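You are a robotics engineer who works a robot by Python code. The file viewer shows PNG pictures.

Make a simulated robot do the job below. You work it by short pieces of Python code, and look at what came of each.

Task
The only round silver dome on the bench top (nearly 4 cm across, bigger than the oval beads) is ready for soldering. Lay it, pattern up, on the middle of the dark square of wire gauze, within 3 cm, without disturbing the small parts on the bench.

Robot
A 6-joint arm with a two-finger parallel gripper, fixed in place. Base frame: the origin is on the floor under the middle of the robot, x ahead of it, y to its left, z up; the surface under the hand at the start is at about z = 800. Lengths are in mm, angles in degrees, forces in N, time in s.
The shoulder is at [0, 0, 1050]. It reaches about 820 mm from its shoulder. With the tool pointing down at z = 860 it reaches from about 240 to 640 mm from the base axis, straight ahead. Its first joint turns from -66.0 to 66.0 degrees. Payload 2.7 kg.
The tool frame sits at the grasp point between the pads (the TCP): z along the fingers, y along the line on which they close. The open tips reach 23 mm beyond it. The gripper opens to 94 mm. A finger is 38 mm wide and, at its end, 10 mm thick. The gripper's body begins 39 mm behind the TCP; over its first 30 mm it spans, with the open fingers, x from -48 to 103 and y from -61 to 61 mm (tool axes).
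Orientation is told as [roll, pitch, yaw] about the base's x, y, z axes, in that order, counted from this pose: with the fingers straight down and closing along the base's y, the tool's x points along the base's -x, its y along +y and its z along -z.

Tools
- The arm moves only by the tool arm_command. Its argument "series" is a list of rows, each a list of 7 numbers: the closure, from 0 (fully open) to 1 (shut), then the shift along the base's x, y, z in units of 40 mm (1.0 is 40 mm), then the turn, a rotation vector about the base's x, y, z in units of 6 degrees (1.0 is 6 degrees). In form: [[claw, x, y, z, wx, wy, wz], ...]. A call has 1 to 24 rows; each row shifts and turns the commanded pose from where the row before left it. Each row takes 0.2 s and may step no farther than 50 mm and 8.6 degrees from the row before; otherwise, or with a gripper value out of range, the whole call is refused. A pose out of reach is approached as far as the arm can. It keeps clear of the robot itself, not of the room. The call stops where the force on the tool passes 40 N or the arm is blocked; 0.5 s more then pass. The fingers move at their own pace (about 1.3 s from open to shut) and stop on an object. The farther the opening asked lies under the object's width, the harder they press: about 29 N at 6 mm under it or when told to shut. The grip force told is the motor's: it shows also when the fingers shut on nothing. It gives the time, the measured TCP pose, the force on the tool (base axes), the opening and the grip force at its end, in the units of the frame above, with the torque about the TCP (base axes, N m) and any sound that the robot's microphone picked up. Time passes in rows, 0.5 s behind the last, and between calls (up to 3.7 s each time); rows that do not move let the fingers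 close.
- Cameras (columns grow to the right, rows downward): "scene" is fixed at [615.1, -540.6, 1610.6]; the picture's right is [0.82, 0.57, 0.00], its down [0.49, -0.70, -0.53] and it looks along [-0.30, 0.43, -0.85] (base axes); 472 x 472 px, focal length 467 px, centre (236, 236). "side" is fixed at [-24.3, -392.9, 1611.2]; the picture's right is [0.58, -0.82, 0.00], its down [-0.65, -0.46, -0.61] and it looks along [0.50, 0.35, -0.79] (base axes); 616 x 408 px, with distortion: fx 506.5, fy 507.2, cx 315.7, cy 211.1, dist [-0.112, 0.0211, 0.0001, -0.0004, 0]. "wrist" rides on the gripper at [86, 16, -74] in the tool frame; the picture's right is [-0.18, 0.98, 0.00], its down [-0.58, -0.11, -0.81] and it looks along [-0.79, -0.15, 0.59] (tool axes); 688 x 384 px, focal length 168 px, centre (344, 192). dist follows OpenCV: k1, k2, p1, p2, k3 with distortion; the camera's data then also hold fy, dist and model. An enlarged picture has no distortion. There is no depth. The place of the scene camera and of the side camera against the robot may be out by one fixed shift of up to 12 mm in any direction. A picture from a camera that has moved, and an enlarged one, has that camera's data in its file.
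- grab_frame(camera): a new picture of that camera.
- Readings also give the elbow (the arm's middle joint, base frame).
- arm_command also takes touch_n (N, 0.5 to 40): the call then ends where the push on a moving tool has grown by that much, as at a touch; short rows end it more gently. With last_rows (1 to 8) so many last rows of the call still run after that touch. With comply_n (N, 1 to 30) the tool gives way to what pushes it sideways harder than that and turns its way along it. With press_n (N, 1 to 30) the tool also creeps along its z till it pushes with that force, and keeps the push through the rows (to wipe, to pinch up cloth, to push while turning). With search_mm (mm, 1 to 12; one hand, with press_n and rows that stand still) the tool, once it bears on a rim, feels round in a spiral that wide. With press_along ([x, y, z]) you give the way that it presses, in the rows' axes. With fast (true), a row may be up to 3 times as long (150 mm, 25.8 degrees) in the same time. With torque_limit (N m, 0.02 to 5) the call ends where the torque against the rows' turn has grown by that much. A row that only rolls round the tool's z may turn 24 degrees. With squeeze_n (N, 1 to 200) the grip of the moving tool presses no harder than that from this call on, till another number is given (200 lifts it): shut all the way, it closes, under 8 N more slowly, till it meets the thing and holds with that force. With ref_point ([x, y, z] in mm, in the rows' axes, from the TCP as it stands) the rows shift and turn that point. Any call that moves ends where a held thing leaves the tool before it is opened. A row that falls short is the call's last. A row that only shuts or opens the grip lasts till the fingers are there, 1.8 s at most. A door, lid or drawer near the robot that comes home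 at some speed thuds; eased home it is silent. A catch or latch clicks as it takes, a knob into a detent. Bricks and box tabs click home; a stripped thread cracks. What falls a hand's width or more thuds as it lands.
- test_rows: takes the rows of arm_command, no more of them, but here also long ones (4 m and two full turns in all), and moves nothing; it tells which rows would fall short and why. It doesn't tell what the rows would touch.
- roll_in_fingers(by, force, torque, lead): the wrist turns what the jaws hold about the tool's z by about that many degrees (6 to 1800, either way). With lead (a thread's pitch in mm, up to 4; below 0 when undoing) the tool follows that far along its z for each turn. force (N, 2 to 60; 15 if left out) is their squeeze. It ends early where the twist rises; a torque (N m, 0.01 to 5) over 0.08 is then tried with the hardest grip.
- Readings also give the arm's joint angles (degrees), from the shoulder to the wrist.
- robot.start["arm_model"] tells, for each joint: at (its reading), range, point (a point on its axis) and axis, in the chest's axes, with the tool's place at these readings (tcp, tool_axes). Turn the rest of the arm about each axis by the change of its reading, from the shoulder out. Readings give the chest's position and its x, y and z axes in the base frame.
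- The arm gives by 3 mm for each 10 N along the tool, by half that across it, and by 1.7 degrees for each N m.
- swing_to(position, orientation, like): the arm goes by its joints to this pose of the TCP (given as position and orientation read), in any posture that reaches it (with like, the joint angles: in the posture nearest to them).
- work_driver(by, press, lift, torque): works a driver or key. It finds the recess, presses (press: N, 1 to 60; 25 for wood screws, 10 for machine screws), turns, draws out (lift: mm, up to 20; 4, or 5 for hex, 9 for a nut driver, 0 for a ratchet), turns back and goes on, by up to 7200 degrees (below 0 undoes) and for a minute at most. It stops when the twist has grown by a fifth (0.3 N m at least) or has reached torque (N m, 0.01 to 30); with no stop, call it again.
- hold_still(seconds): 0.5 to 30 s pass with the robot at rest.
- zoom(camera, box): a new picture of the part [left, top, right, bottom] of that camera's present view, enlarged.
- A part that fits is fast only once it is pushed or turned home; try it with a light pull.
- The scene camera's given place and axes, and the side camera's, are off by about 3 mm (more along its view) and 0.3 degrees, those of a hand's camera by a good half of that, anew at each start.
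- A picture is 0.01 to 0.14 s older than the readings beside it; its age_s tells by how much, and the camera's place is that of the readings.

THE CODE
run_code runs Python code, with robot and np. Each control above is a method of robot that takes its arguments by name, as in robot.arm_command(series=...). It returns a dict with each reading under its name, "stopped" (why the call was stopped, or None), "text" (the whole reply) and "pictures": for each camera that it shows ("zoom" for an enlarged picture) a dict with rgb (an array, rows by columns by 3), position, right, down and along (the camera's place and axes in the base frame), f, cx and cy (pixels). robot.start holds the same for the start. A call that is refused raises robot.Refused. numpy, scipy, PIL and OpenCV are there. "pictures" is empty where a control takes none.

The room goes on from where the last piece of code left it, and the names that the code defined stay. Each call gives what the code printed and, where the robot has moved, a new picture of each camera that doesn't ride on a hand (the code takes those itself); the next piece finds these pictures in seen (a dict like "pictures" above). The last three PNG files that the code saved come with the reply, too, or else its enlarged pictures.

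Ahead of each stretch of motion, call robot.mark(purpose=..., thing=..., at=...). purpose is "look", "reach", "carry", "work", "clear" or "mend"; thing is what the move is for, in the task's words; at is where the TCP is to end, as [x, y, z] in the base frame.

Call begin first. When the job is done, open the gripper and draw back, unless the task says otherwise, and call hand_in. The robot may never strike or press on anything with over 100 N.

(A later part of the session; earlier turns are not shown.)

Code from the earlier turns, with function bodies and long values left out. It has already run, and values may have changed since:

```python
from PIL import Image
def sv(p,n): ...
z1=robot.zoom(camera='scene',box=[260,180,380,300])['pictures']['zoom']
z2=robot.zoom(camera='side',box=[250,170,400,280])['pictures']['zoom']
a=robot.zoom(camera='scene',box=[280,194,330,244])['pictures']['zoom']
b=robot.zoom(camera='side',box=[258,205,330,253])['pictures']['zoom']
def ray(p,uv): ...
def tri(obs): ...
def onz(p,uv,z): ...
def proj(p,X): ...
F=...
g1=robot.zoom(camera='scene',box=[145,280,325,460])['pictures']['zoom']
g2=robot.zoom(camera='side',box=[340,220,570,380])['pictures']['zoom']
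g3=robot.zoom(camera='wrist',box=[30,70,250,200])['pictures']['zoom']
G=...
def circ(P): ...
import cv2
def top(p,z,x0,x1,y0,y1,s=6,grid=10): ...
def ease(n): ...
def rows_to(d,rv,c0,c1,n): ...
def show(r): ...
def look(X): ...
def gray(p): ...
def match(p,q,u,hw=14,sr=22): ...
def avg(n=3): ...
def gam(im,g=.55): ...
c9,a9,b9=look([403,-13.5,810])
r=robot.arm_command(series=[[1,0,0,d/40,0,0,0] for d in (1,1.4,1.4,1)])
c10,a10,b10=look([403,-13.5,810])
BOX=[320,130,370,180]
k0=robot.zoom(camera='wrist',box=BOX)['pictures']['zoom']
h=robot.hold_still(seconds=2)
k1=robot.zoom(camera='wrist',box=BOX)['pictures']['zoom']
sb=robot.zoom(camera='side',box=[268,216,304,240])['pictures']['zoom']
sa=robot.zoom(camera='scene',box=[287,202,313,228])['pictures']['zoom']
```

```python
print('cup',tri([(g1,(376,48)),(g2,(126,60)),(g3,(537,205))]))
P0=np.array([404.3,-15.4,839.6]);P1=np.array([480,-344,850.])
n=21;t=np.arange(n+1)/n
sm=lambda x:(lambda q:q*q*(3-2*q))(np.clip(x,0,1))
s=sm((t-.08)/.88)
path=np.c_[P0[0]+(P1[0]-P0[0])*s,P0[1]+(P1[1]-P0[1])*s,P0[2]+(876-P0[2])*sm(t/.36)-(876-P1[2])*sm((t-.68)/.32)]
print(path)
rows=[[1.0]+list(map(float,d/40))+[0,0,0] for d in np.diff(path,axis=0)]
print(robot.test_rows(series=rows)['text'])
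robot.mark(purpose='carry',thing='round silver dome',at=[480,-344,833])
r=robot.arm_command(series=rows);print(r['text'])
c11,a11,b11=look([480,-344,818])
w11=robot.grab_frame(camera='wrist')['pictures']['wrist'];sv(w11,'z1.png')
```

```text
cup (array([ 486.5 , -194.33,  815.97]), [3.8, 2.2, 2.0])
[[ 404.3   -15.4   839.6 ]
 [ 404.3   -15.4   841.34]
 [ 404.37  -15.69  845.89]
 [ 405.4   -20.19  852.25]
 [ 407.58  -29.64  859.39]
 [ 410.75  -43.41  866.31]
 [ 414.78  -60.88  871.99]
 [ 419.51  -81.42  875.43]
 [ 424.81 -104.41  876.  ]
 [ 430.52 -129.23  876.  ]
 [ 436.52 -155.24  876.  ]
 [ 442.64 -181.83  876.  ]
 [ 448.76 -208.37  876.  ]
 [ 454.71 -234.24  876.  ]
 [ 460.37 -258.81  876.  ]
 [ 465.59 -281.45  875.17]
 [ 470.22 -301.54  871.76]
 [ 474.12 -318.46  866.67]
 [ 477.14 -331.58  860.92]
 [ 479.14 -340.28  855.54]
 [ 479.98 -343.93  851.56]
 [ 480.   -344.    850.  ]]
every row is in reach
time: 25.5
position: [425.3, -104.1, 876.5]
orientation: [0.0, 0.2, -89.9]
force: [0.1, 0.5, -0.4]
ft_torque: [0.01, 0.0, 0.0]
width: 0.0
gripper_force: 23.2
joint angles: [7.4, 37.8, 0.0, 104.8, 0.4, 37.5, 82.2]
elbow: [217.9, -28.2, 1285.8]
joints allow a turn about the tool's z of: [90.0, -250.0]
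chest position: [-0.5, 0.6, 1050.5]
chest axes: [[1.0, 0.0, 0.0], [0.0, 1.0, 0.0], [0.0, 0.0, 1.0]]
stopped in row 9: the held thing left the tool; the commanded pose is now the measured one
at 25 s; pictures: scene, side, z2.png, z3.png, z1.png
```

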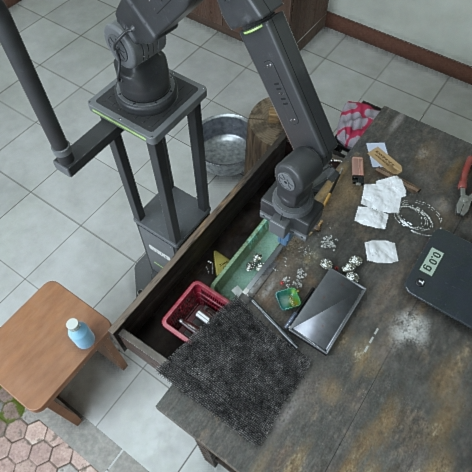

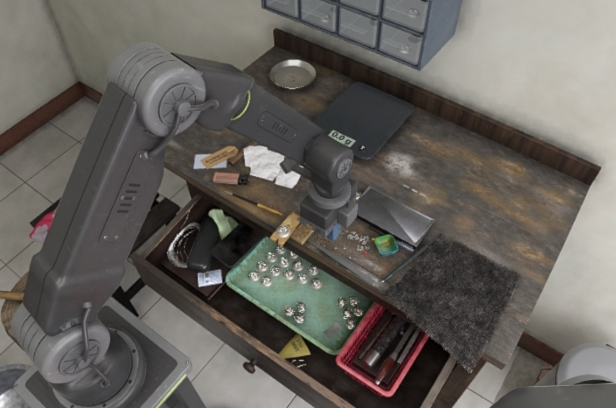

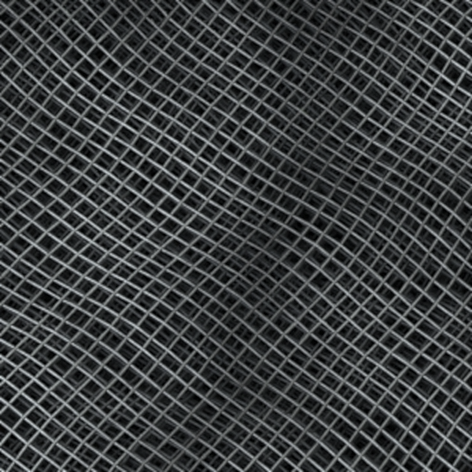

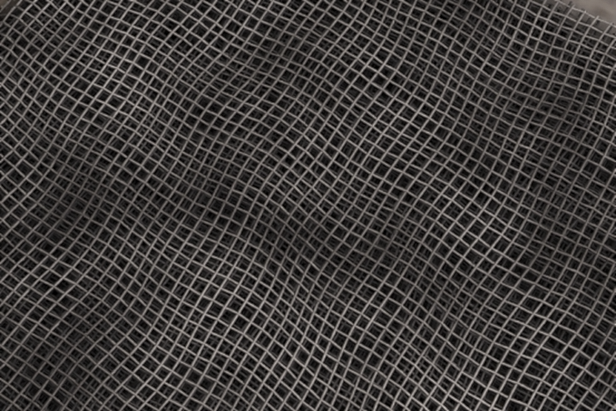

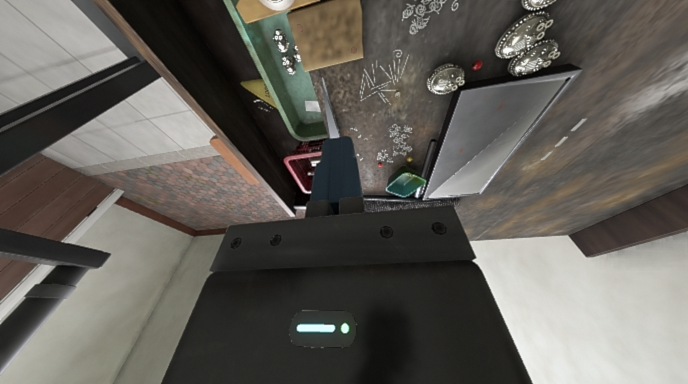

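```python
b12=robot.zoom(camera='side',box=[258,205,330,253])['pictures']['zoom']
Image.fromarray(np.hstack([b['rgb'],b12['rgb']])).save('z1.png')
Image.fromarray(np.hstack([top(p,804,365,435,-45,15,s=10,grid=5) for p in (b,b12)])).save('z2.png')
c12=robot.zoom(camera='wrist',box=[225,0,455,128])['pictures']['zoom'];sv(c12,'z3.png')
```

```text
at 25 s; pictures: z1.png, z2.png, z3.png
```

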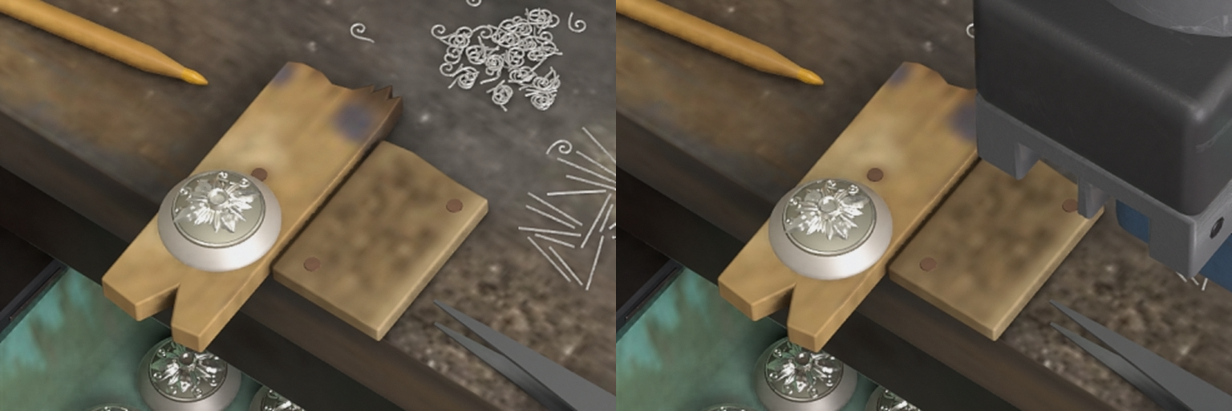

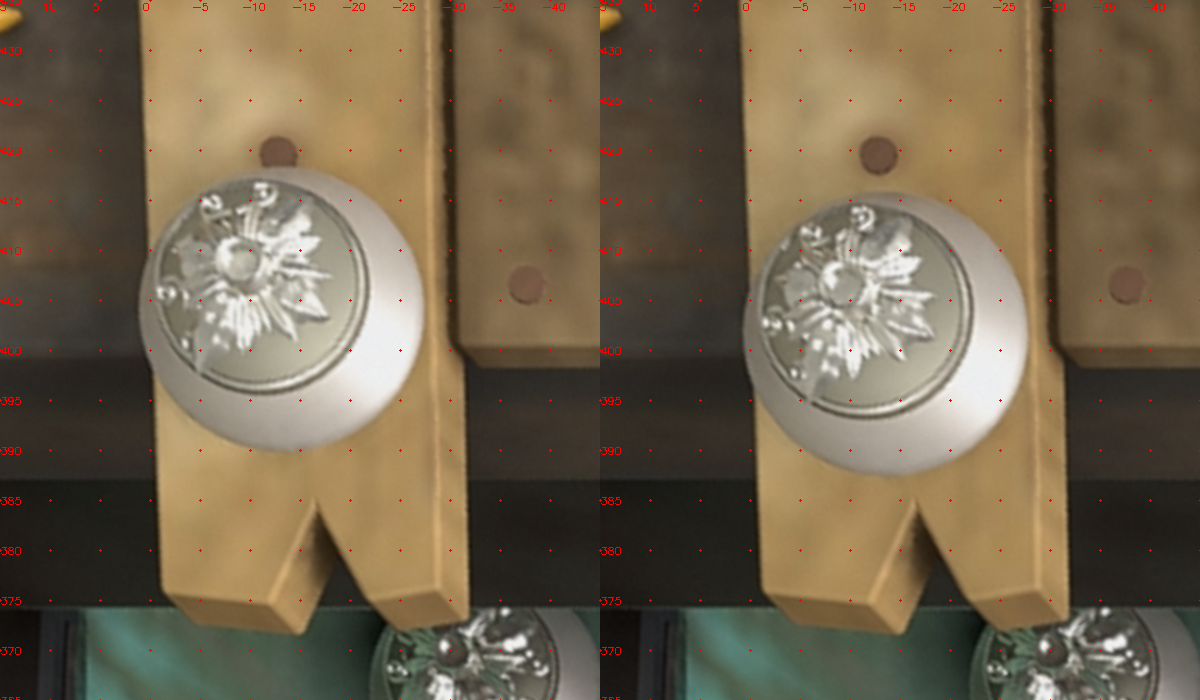

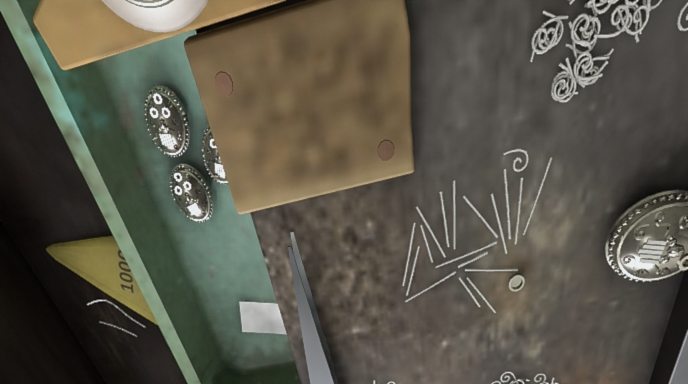

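```python
P0=np.array(r['position']);P1=np.array([405,-13.5,843.])
n=10;t=np.arange(n+1)/n
s=sm(t/.85);sz=sm(t)
path=np.c_[P0[0]+(P1[0]-P0[0])*s,P0[1]+(P1[1]-P0[1])*s,P0[2]+(P1[2]-P0[2])*sz]
C2=1-15/94
rows=[[C2]+list(map(float,d/40))+[0,-.2/6/n,0] for d in np.diff(path,axis=0)]
robot.mark(purpose='mend',thing='round silver dome',at=[405,-13.5,837])
r=robot.arm_command(series=rows,squeeze_n=200);print(r['text'])
c13,a13,b13=look([403,-13.5,812])
Image.fromarray(gam(cv2.resize(c13['rgb'],None,fx=2,fy=2,interpolation=cv2.INTER_CUBIC),.5)).save('z1.png')
print(c13['position'])
```

```text
time: 28.0
position: [405.1, -13.6, 843.9]
orientation: [0.0, 0.1, -89.9]
force: [1.2, 0.0, 0.5]
ft_torque: [0.01, 0.0, 0.0]
width: 15.1
gripper_force: 0.0
joint angles: [-4.9, 38.8, 0.0, 112.1, 0.5, 29.0, 94.4]
elbow: [221.6, 19.6, 1283.5]
joints allow a turn about the tool's z of: [70.0, -260.0]
chest position: [-0.5, 0.6, 1050.5]
chest axes: [[1.0, 0.0, 0.0], [0.0, 1.0, 0.0], [0.0, 0.0, 1.0]]
[421.   73.1 917.8]
at 28 s; pictures: scene, side, z2.png, z3.png, z1.png
```

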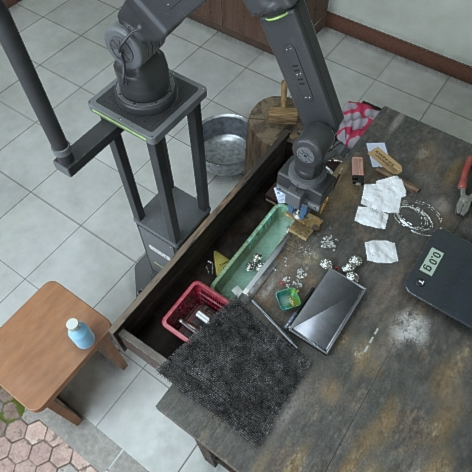

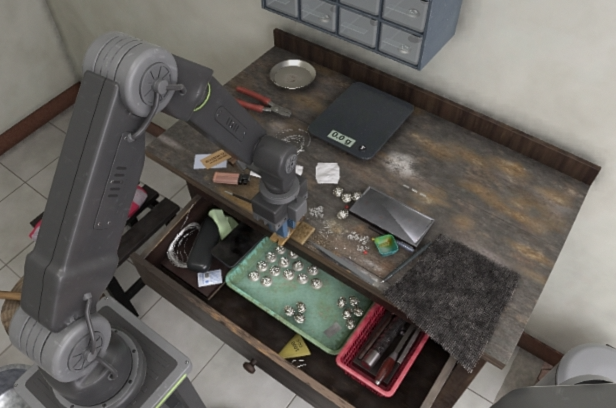

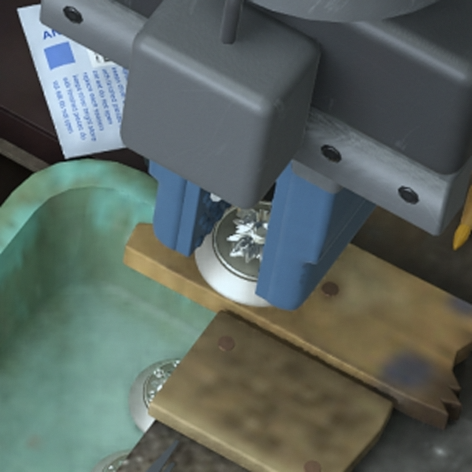

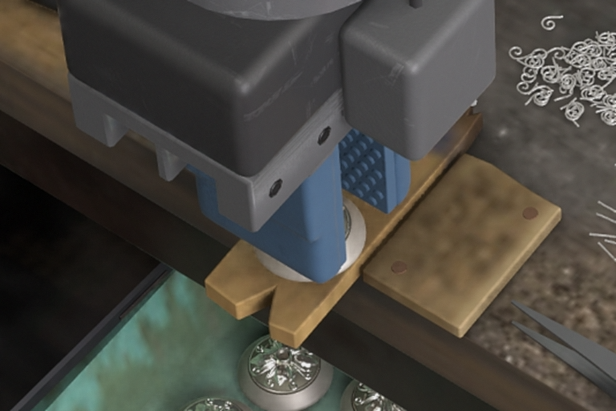

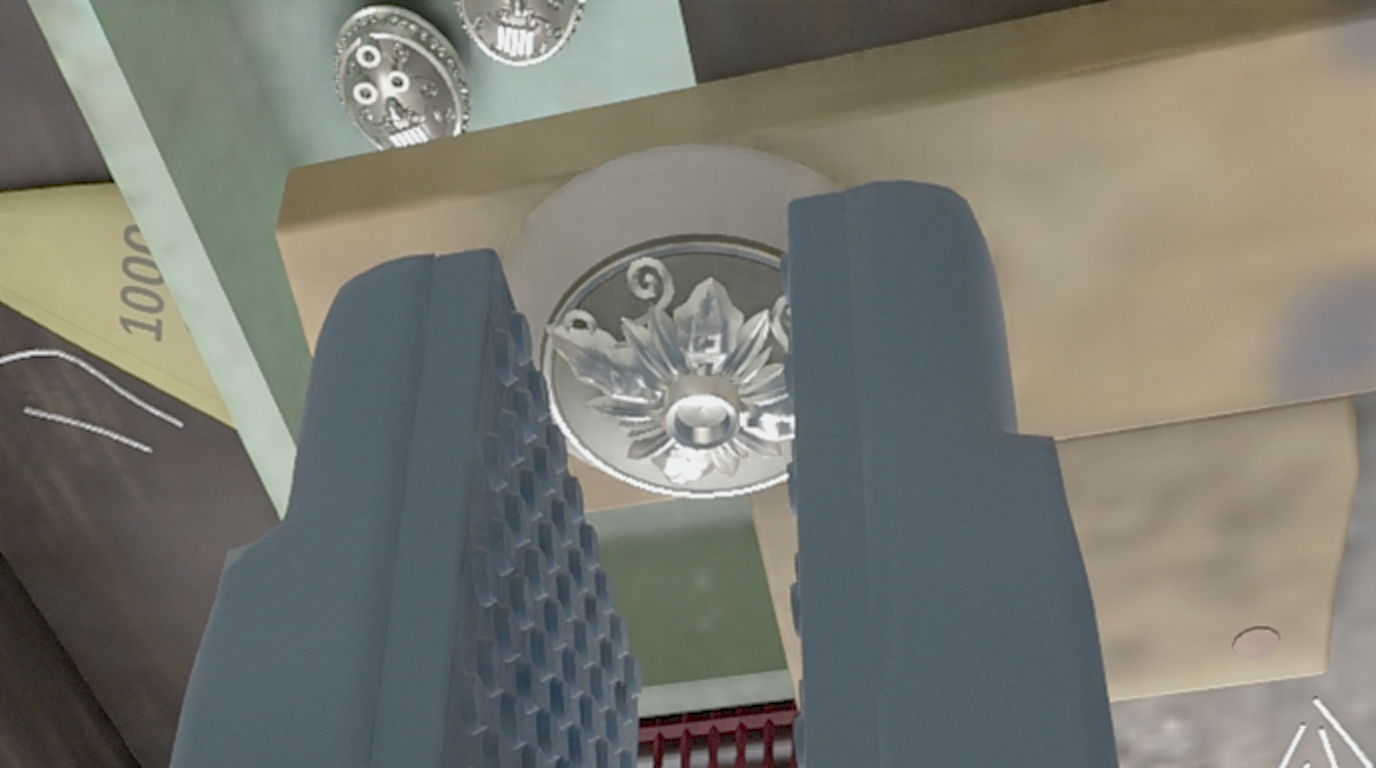

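```python
zc=c13['position'][2]
# the wrist view measures true sizes with the tips 95.3 mm under the camera
zt=zc-95.3
L=onz(c13,(494/2,250/2),zt);Rr=onz(c13,(789/2,201/2),zt)
zb=809.0+10
print(L,Rr,(L+Rr)/2,'boss',onz(c13,(701/2,420/2),zb),np.linalg.norm(onz(c13,(665/2,422/2),zb)-onz(c13,(738/2,417/2),zb)))
print('rim',circ([onz(c13,(u/2,v/2),809.0) for u,v in [(512,255),(535,210),(580,172),(640,148),(700,143),(770,155),(830,185)]]))
print(tri([(c13,(701/2,420/2)),(b12,(828-616,204))]),tri([(c13,(276/2,233/2)),(b12,(103,279))]))
```

```text
[395.7    7.15 822.5 ] [412.43   7.24 822.5 ] [404.06   7.2  822.5 ] boss [404.13  -9.92 819.  ] 4.625504201045102
rim (array([403.9 ,  -9.45]), np.float64(12.7), array([-0.08,  0.08,  0.05,  0.02, -0.08, -0.06,  0.07]))
(array([402.48, -13.94, 813.53]), [0.9, 0.9]) (array([376.51,  -1.7 , 803.62]), [0.4, 0.4])
at 28 s; pictures: none, as the robot has not moved
```

```python
CG=1-2.3/94
rows=[[C2,0,0,-d/40,0,0,0] for d in (2,2.7,1.7,.8)]+[[CG,0,0,0,0,0,0],[CG,0,0,0,0,0,0],[CG,0,0,0,0,0,0]]
r=robot.arm_command(series=rows);print(r['text'])
c14,a14,b14=look([403,-13.5,810])
k2=robot.zoom(camera='wrist',box=BOX)['pictures']['zoom']
Image.fromarray(gam(np.vstack([k1['rgb'],k2['rgb']]))).save('z1.png')
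```

```text
time: 30.2
position: [406.1, -13.0, 837.5]
orientation: [0.1, 0.1, -89.9]
force: [-1.2, -0.1, 5.9]
mean force: [-0.84, 0.37, 4.78]
ft_torque: [-0.03, 0.06, -0.01]
width: 3.9
gripper_force: 6.9
joint angles: [-4.9, 39.7, 0.0, 111.9, 0.5, 28.2, 94.4]
elbow: [223.2, 19.4, 1276.1]
joints allow a turn about the tool's z of: [70.0, -260.0]
chest position: [-0.6, 0.6, 1050.5]
chest axes: [[1.0, 0.0, 0.0001], [0.0, 1.0, 0.0], [-0.0001, 0.0, 1.0]]
at 30 s; pictures: scene, side, z2.png, z3.png, z1.png
```

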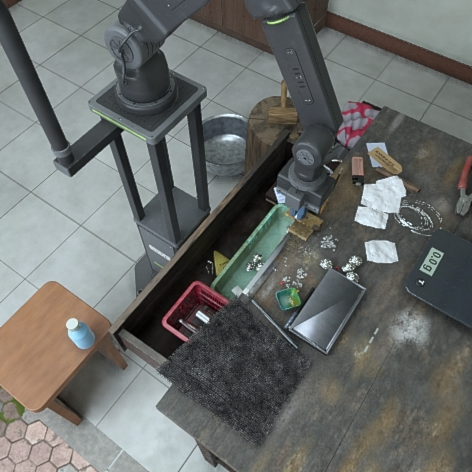

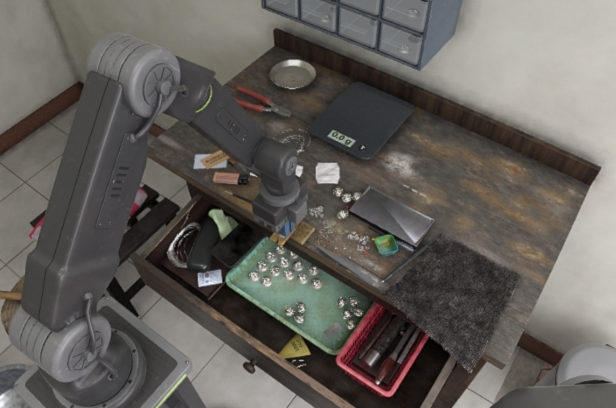

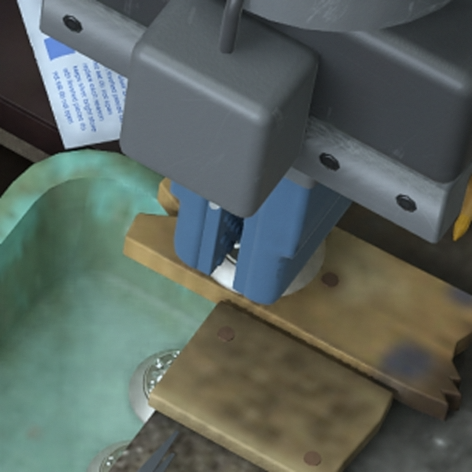

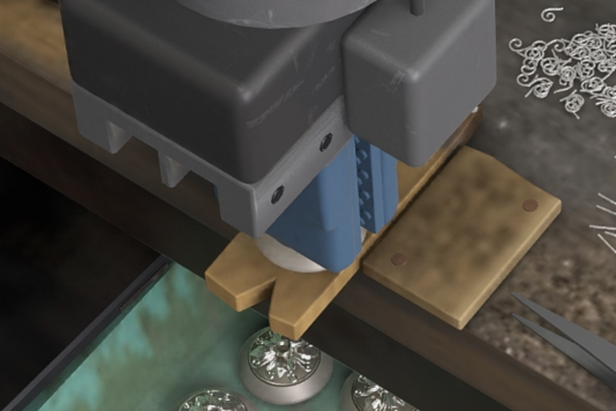

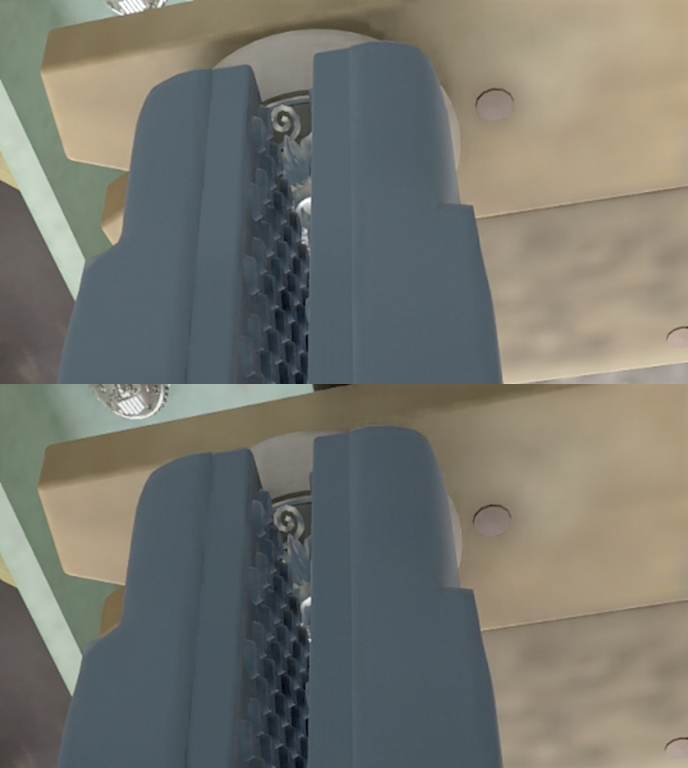

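```python
P0=np.array([405,-13.5,835.8]);P1=np.array([421,-42,842.])
n=9;t=np.arange(n+1)/n
s=sm((t-.3)/.7);sz=sm(t/.6)
path=np.c_[P0[0]+(P1[0]-P0[0])*s,P0[1]+(P1[1]-P0[1])*s,P0[2]+(P1[2]-P0[2])*sz]
rows=[[CG]+list(map(float,d/40))+[0,0,0] for d in np.diff(path,axis=0)]
robot.mark(purpose='carry',thing='round silver dome',at=[480,-344,833])
r=robot.arm_command(series=rows);print(r['text'])
c15,a15,b15=look([420,-42,812])
k3=robot.zoom(camera='wrist',box=BOX)['pictures']['zoom']
Image.fromarray(gam(np.vstack([k2['rgb'],k3['rgb']]))).save('z1.png')
print(match(k2,k3,(289,135),hw=12))
Image.fromarray(top(z2,798,370,540,-260,10,s=4,grid=20)).save('z2.png')
Image.fromarray(top(g2,798,340,600,-460,-140,s=3,grid=20)).save('z3.png')
```

```text
time: 32.3
position: [420.8, -41.1, 841.8]
orientation: [0.0, 0.2, -89.9]
force: [0.0, -0.2, 0.3]
ft_torque: [-0.01, 0.0, -0.02]
width: 4.0
gripper_force: 7.8
joint angles: [-0.9, 40.7, 0.0, 108.1, 0.5, 31.2, 90.4]
elbow: [229.2, 2.6, 1273.5]
joints allow a turn about the tool's z of: [80.0, -260.0]
chest position: [-0.5, 0.6, 1050.5]
chest axes: [[1.0, 0.0, 0.0], [0.0, 1.0, 0.0], [0.0, 0.0, 1.0]]
(array([ 0.  , -0.14], dtype=float32), 0.98)
at 32 s; pictures: scene, side, z1.png, z2.png, z3.png
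```

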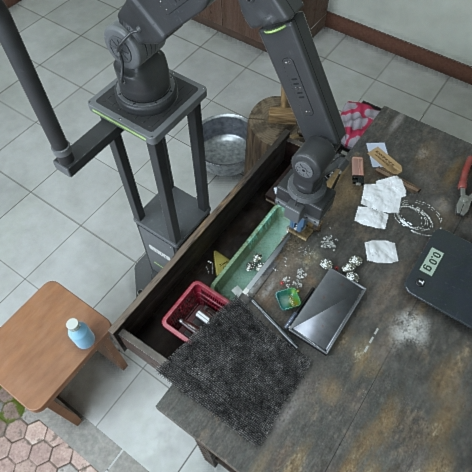

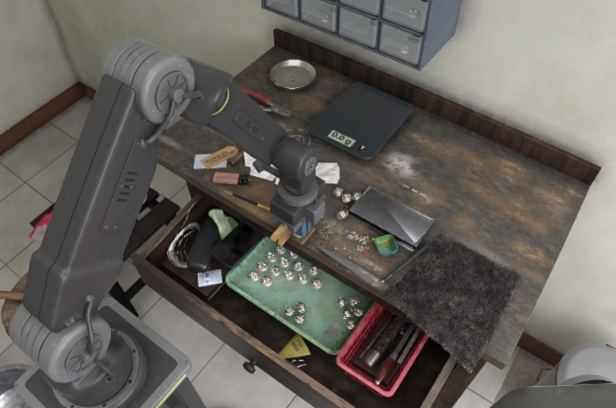

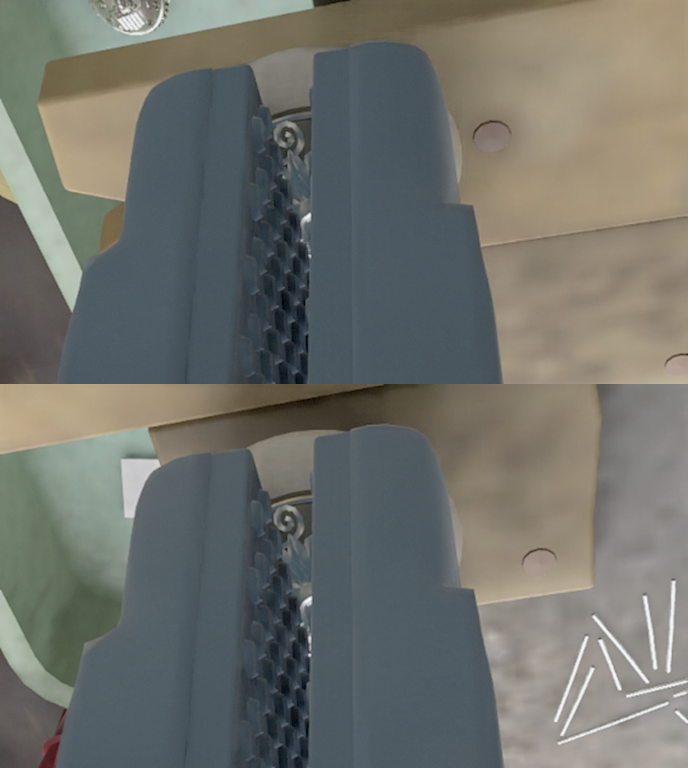

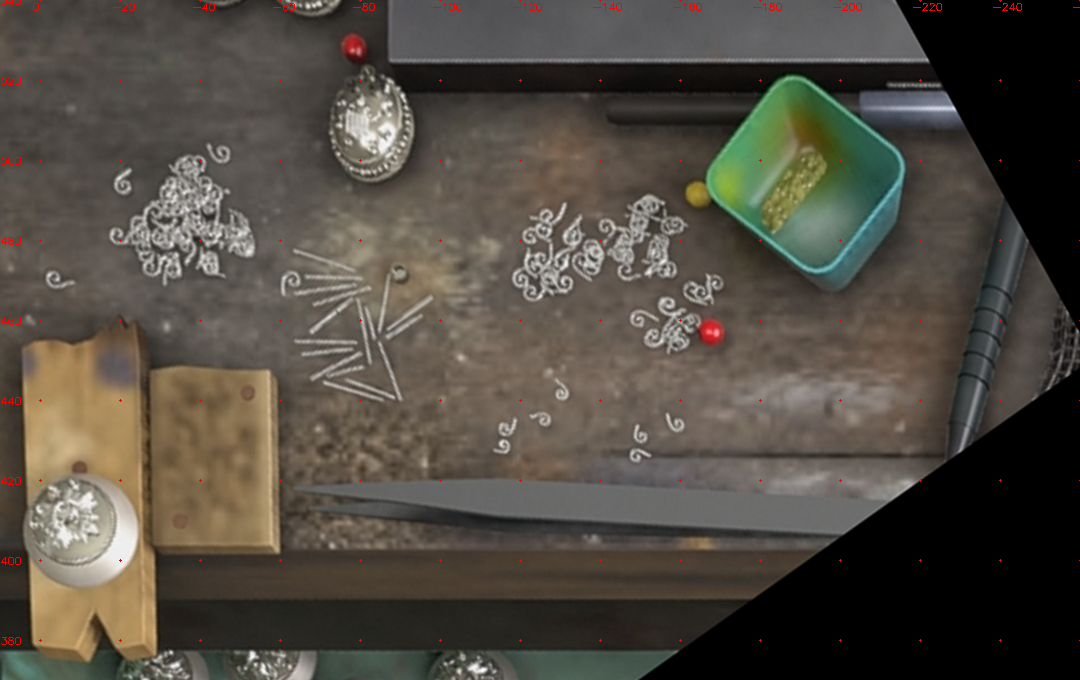

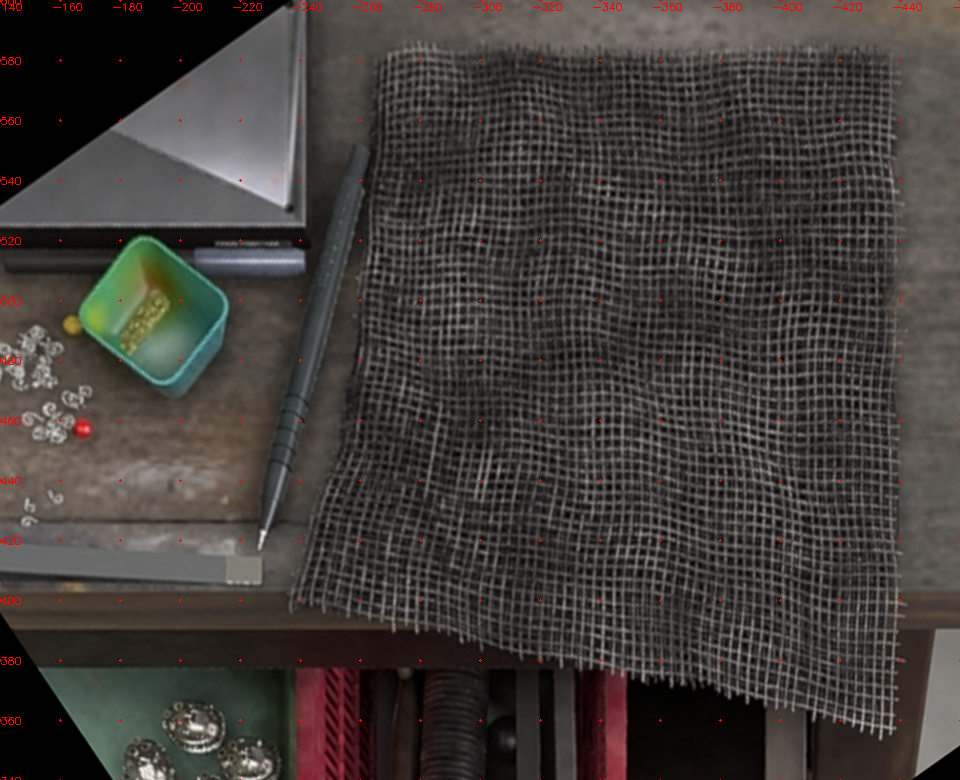

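```python
def patch(p,z,cx,cy,hw,s=2,off=(0,0,0)):
    xs=np.arange(cx+hw,cx-hw,-1/s);ys=np.arange(cy+hw,cy-hw,-1/s);Y,X=np.meshgrid(ys,xs)
    uv=proj(p,np.stack([X+off[0],Y+off[1],np.full_like(X,z)],-1)).astype(np.float32)
    return cv2.remap(gray(p),uv[...,0],uv[...,1],cv2.INTER_LINEAR)
N0=np.array([422.8,-12.6,805.7])
oa=onz(a,F['nail0'][0],N0[2])-N0;ob=onz(b,F['nail0'][1],N0[2])-N0;print(oa,ob)
def bp(x,s1,s2): return cv2.GaussianBlur(x,(0,0),s1)-cv2.GaussianBlur(x,(0,0),s2)
for (cx,cy) in ((480,-346),(462,-285),(470,-315)):
    res=[]
    for z in np.arange(790,825,1.):
        A=bp(patch(g1,z,cx,cy,24,off=oa),4,20);B=bp(patch(g2,z,cx,cy,24,off=ob),4,20)
        res.append((round(float(np.corrcoef(A.ravel(),B.ravel())[0,1]),2),float(z)))
    print(cx,cy,sorted(res)[::-1][:5])
```

```text
[0.44 3.55 0.  ] [-4.31 -1.14  0.  ]
480 -346 [(0.69, 808.0), (0.69, 807.0), (0.68, 806.0), (0.67, 805.0), (0.65, 809.0)]
462 -285 [(0.56, 806.0), (0.56, 805.0), (0.54, 807.0), (0.53, 809.0), (0.53, 808.0)]
470 -315 [(0.71, 809.0), (0.71, 808.0), (0.71, 807.0), (0.71, 806.0), (0.7, 810.0)]
at 32 s; pictures: none, as the robot has not moved
```

```python
P0=np.array([421,-42,842.]);P1=np.array([480,-346,851.])
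n=21;t=np.arange(n+1)/n
s=sm((t-.05)/.95)
path=np.c_[P0[0]+(P1[0]-P0[0])*(.6*s+.4*s**2),P0[1]+(P1[1]-P0[1])*s,P0[2]+(859-P0[2])*sm(t/.4)-(859-P1[2])*sm((t-.7)/.3)]
rows=[[CG]+list(map(float,d/40))+[0,0,0] for d in np.diff(path,axis=0)]
print(robot.test_rows(series=rows)['text'])
r=robot.arm_command(series=rows);print(r['text'])
c16,a16,b16=look([480,-346,815])
k4=robot.zoom(camera='wrist',box=BOX)['pictures']['zoom']
print(match(k2,k4,(289,135),hw=12))
w16=robot.grab_frame(camera='wrist')['pictures']['wrist']
Image.fromarray(gam(np.vstack([w16['rgb'],k4['rgb']]),.7)).save('z1.png')
```

```text
every row is in reach
time: 36.8
position: [478.6, -345.7, 851.0]
orientation: [0.1, 0.2, -89.9]
force: [0.0, -0.3, 0.1]
ft_torque: [-0.04, -0.01, 0.02]
width: 4.0
gripper_force: 7.6
joint angles: [31.1, 64.1, 0.0, 57.0, 0.3, 59.0, 58.6]
elbow: [254.2, -157.6, 1165.5]
joints allow a turn about the tool's z of: [110.0, -230.0]
chest position: [-0.5, 0.6, 1050.5]
chest axes: [[1.0, 0.0, 0.0], [0.0, 1.0, 0.0], [0.0, 0.0, 1.0]]
(array([-0.04, -0.1 ], dtype=float32), 0.97)
at 37 s; pictures: scene, side, z2.png, z3.png, z1.png
```

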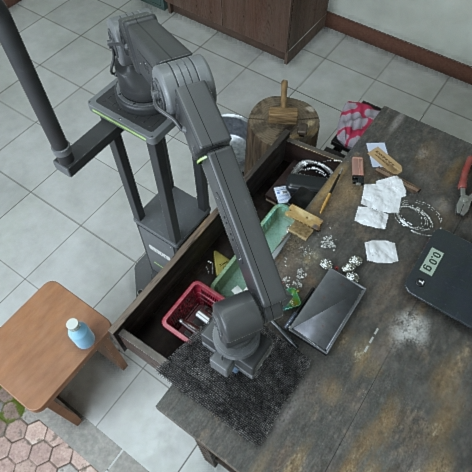

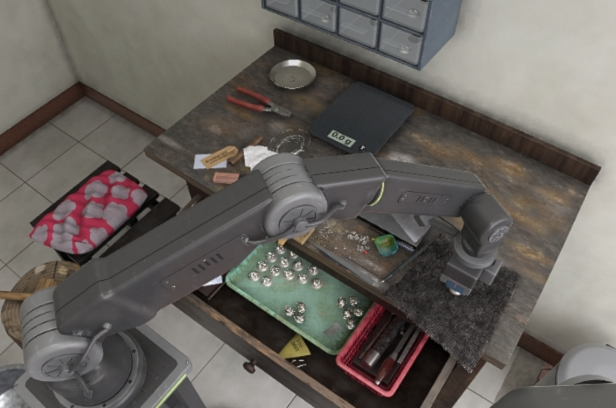

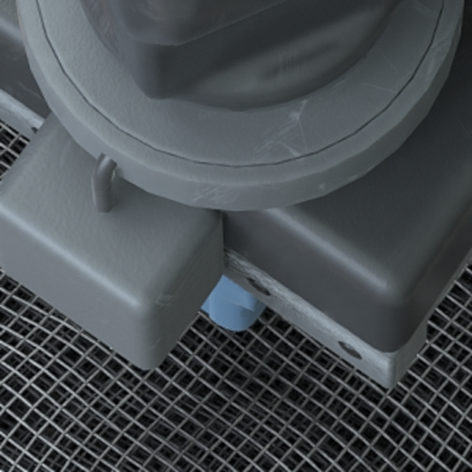

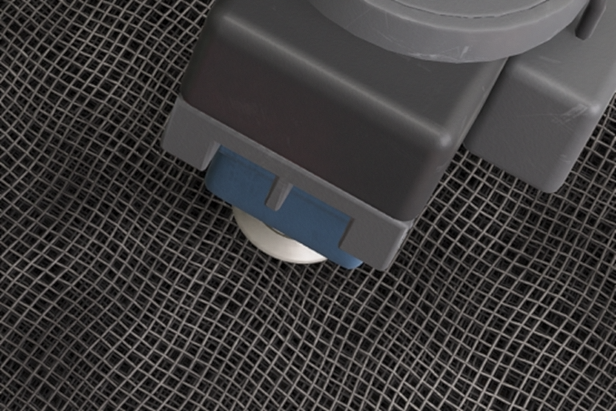

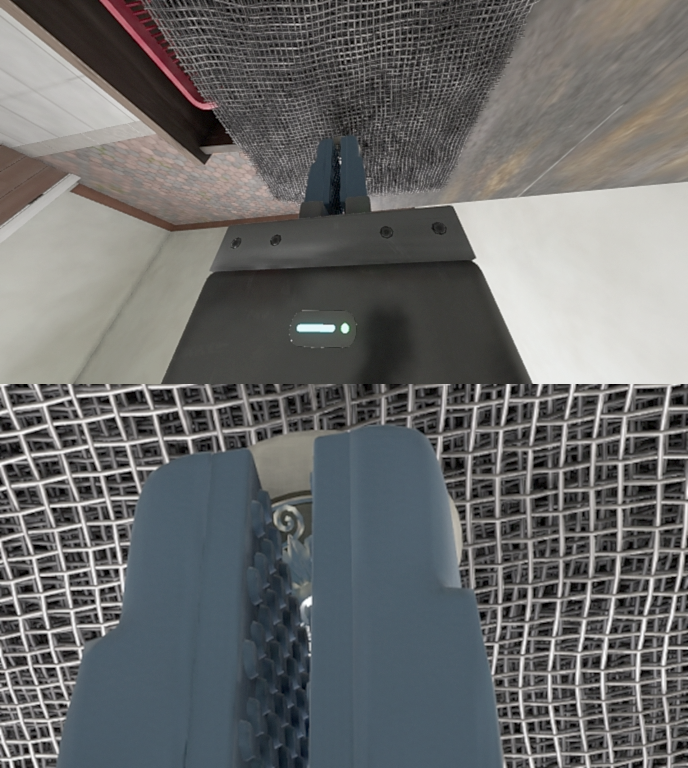

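```python
robot.mark(purpose='carry',thing='round silver dome',at=[479,-346,838])
rows=[[CG,0,0,-d/40,0,0,0] for d in [1.5,2.5,2,1.3]+[.8]*19]
r=robot.arm_command(series=rows,touch_n=2);print(r['text'])
c17,a17,b17=look([480,-346,808])
k5=robot.zoom(camera='wrist',box=BOX)['pictures']['zoom']
print(match(k2,k5,(289,135),hw=12))
```

```text
time: 40.4
position: [479.4, -343.8, 836.4]
orientation: [0.1, 0.2, -89.9]
force: [-1.3, 0.0, 0.1]
ft_torque: [-0.02, 0.0, -0.02]
width: 4.0
gripper_force: 7.6
joint angles: [31.1, 65.7, 0.0, 56.6, 0.3, 57.8, 58.7]
elbow: [262.0, -153.7, 1156.1]
joints allow a turn about the tool's z of: [110.0, -230.0]
chest position: [-0.5, 0.6, 1050.5]
chest axes: [[1.0, 0.0, 0.0], [0.0, 1.0, 0.0], [0.0, 0.0, 1.0]]
stopped in row 15: the force on the tool changed by as much as was asked; the commanded pose now lies on the row's line, as far along as the tool got
(array([-0.39, -1.08], dtype=float32), 0.92)
at 40 s; pictures: scene, side, z1.png, z2.png, z3.png
```

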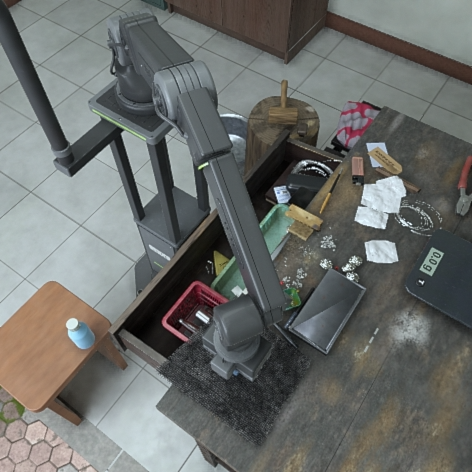

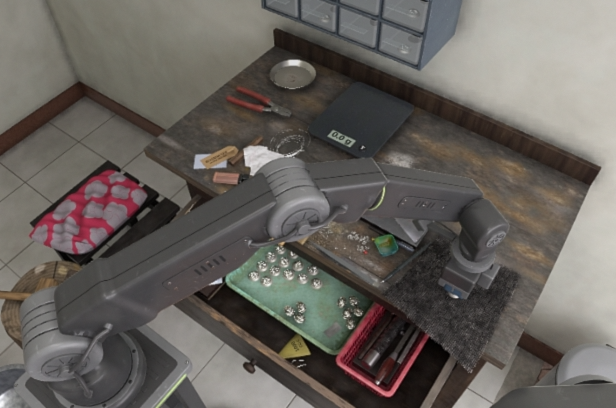

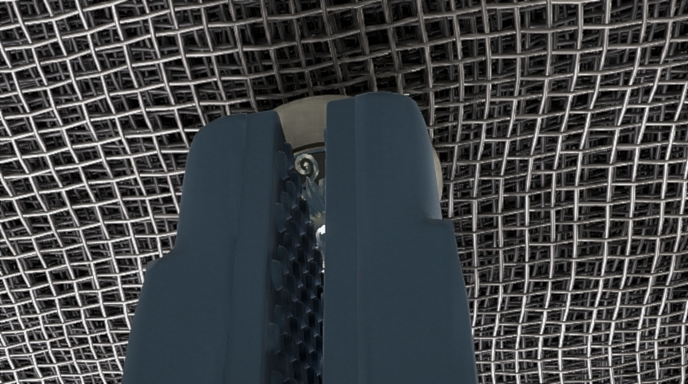

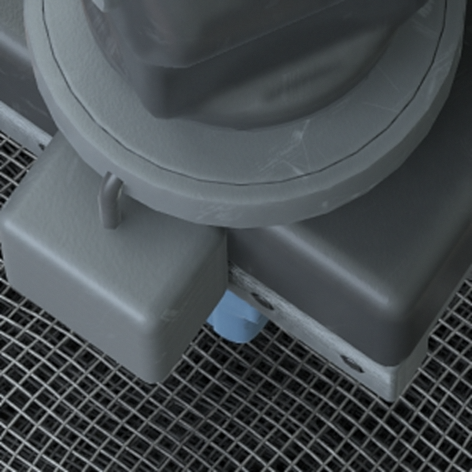

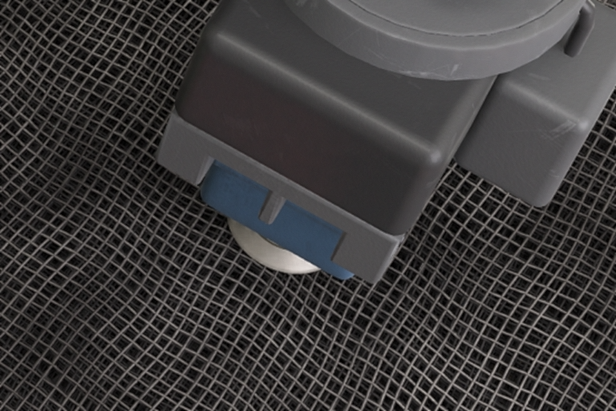

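```python
P0=np.array(r['position']);P1=np.array([450,-295,965.])
n=10;t=np.arange(n+1)/n
s=sm((t-.25)/.75)
path=np.c_[P0[0]+(P1[0]-P0[0])*s,P0[1]+(P1[1]-P0[1])*s,P0[2]+(P1[2]-P0[2])*sm(t)]
C3=1-22/94
rows=[[C3,0,0,0,0,0,0]]+[[float(C3*max(0,1-(i+1)/7))]+list(map(float,d/40))+[0,0,0] for i,d in enumerate(np.diff(path,axis=0))]
robot.mark(purpose='clear',thing='round silver dome',at=list(map(float,P1)))
r=robot.arm_command(series=rows);print(r['text'])
e1=robot.zoom(camera='scene',box=[145,280,325,460])['pictures']['zoom']; sv(e1,'z1.png')
e2=robot.zoom(camera='side',box=[340,220,570,380])['pictures']['zoom']; sv(e2,'z2.png')
e3=robot.zoom(camera='scene',box=[260,180,380,300])['pictures']['zoom']
Image.fromarray(np.hstack([z1['rgb'],e3['rgb']])).save('z3.png')
```

```text
time: 43.4
position: [449.2, -296.2, 966.2]
orientation: [0.1, 0.1, -89.9]
force: [0.7, -0.7, -0.9]
ft_torque: [-0.01, 0.03, -0.03]
width: 94.1
gripper_force: 0.1
joint angles: [28.2, 43.4, 0.0, 74.7, 0.3, 61.7, 61.6]
elbow: [211.3, -113.4, 1266.5]
joints allow a turn about the tool's z of: [110.0, -230.0]
chest position: [-0.5, 0.6, 1050.5]
chest axes: [[1.0, 0.0, 0.0], [0.0, 1.0, 0.0], [0.0, 0.0, 1.0]]
at 43 s; pictures: scene, side, z1.png, z2.png, z3.png
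```

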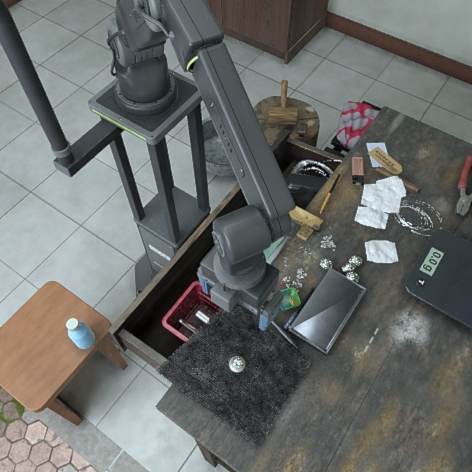

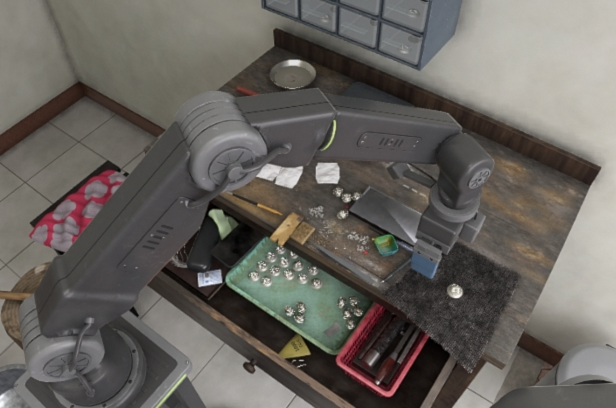

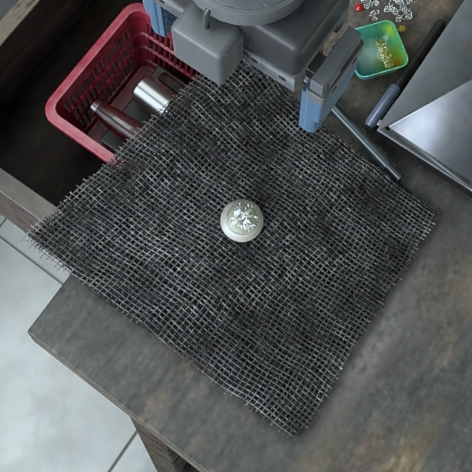

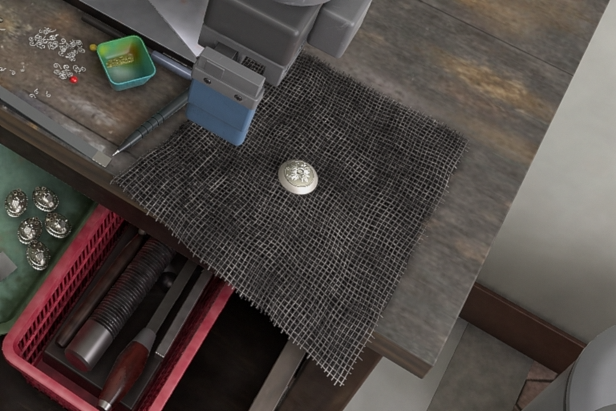

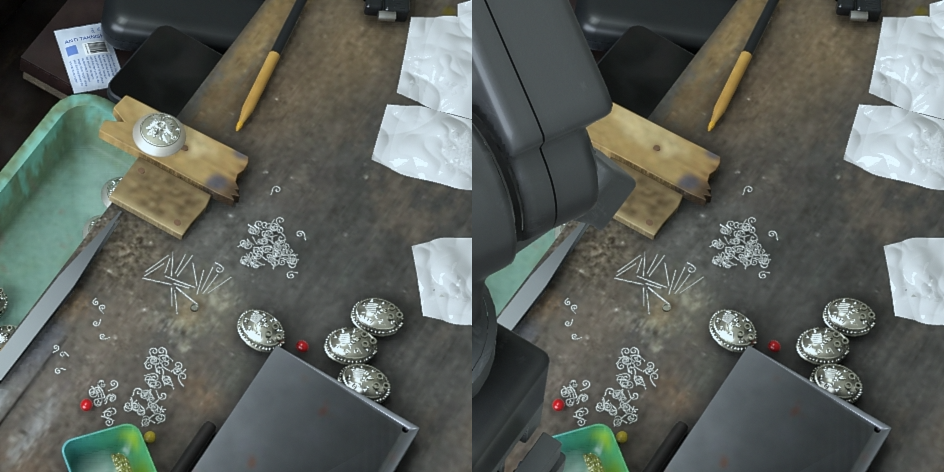

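```python
D=tri([(e1,(242,221)),(e2,(298,178))])[0]
M=np.mean([tri([(g1,v[0]),(g2,v[1])])[0] for v in G],0)
print(D,M,np.linalg.norm((D-M)[:2]))
e4=robot.zoom(camera='side',box=[250,170,400,280])['pictures']['zoom']
Image.fromarray(np.hstack([z2['rgb'],e4['rgb']])).save('z1.png')
sv(robot.zoom(camera='side',box=[425,271,485,311])['pictures']['zoom'],'z2.png')
```

```text
[ 478.72 -344.86  800.33] [ 482.29 -341.6   794.03] 4.827502464788367
at 43 s; pictures: z1.png, z2.png
```

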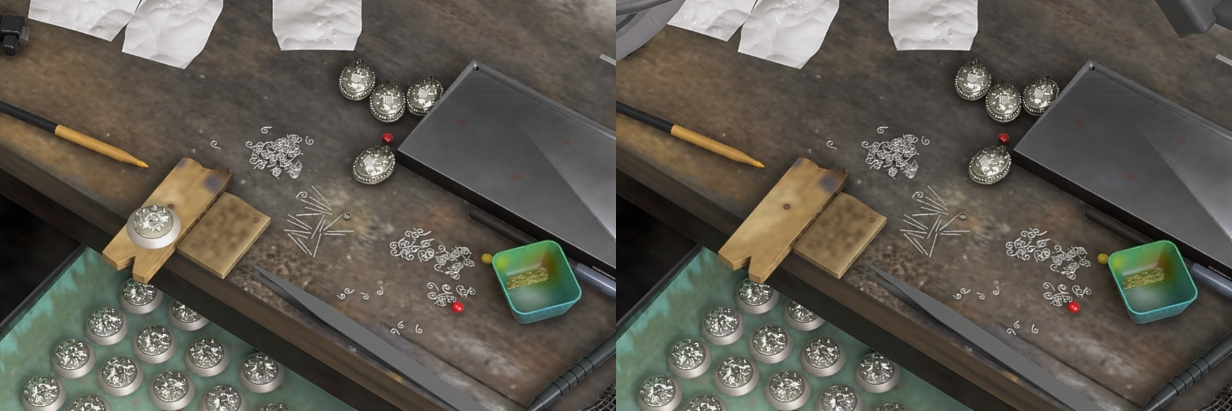

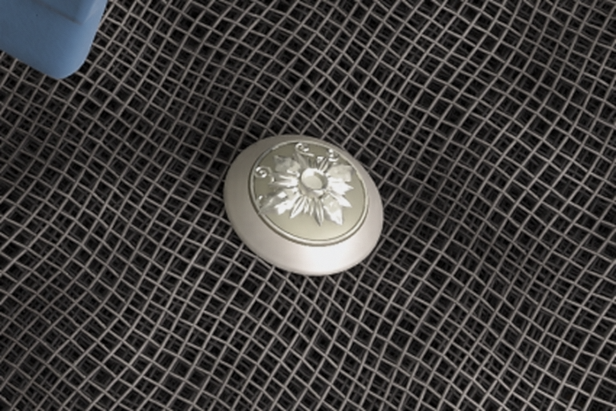

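Request:
hand_in()

```text
Handed in.
```

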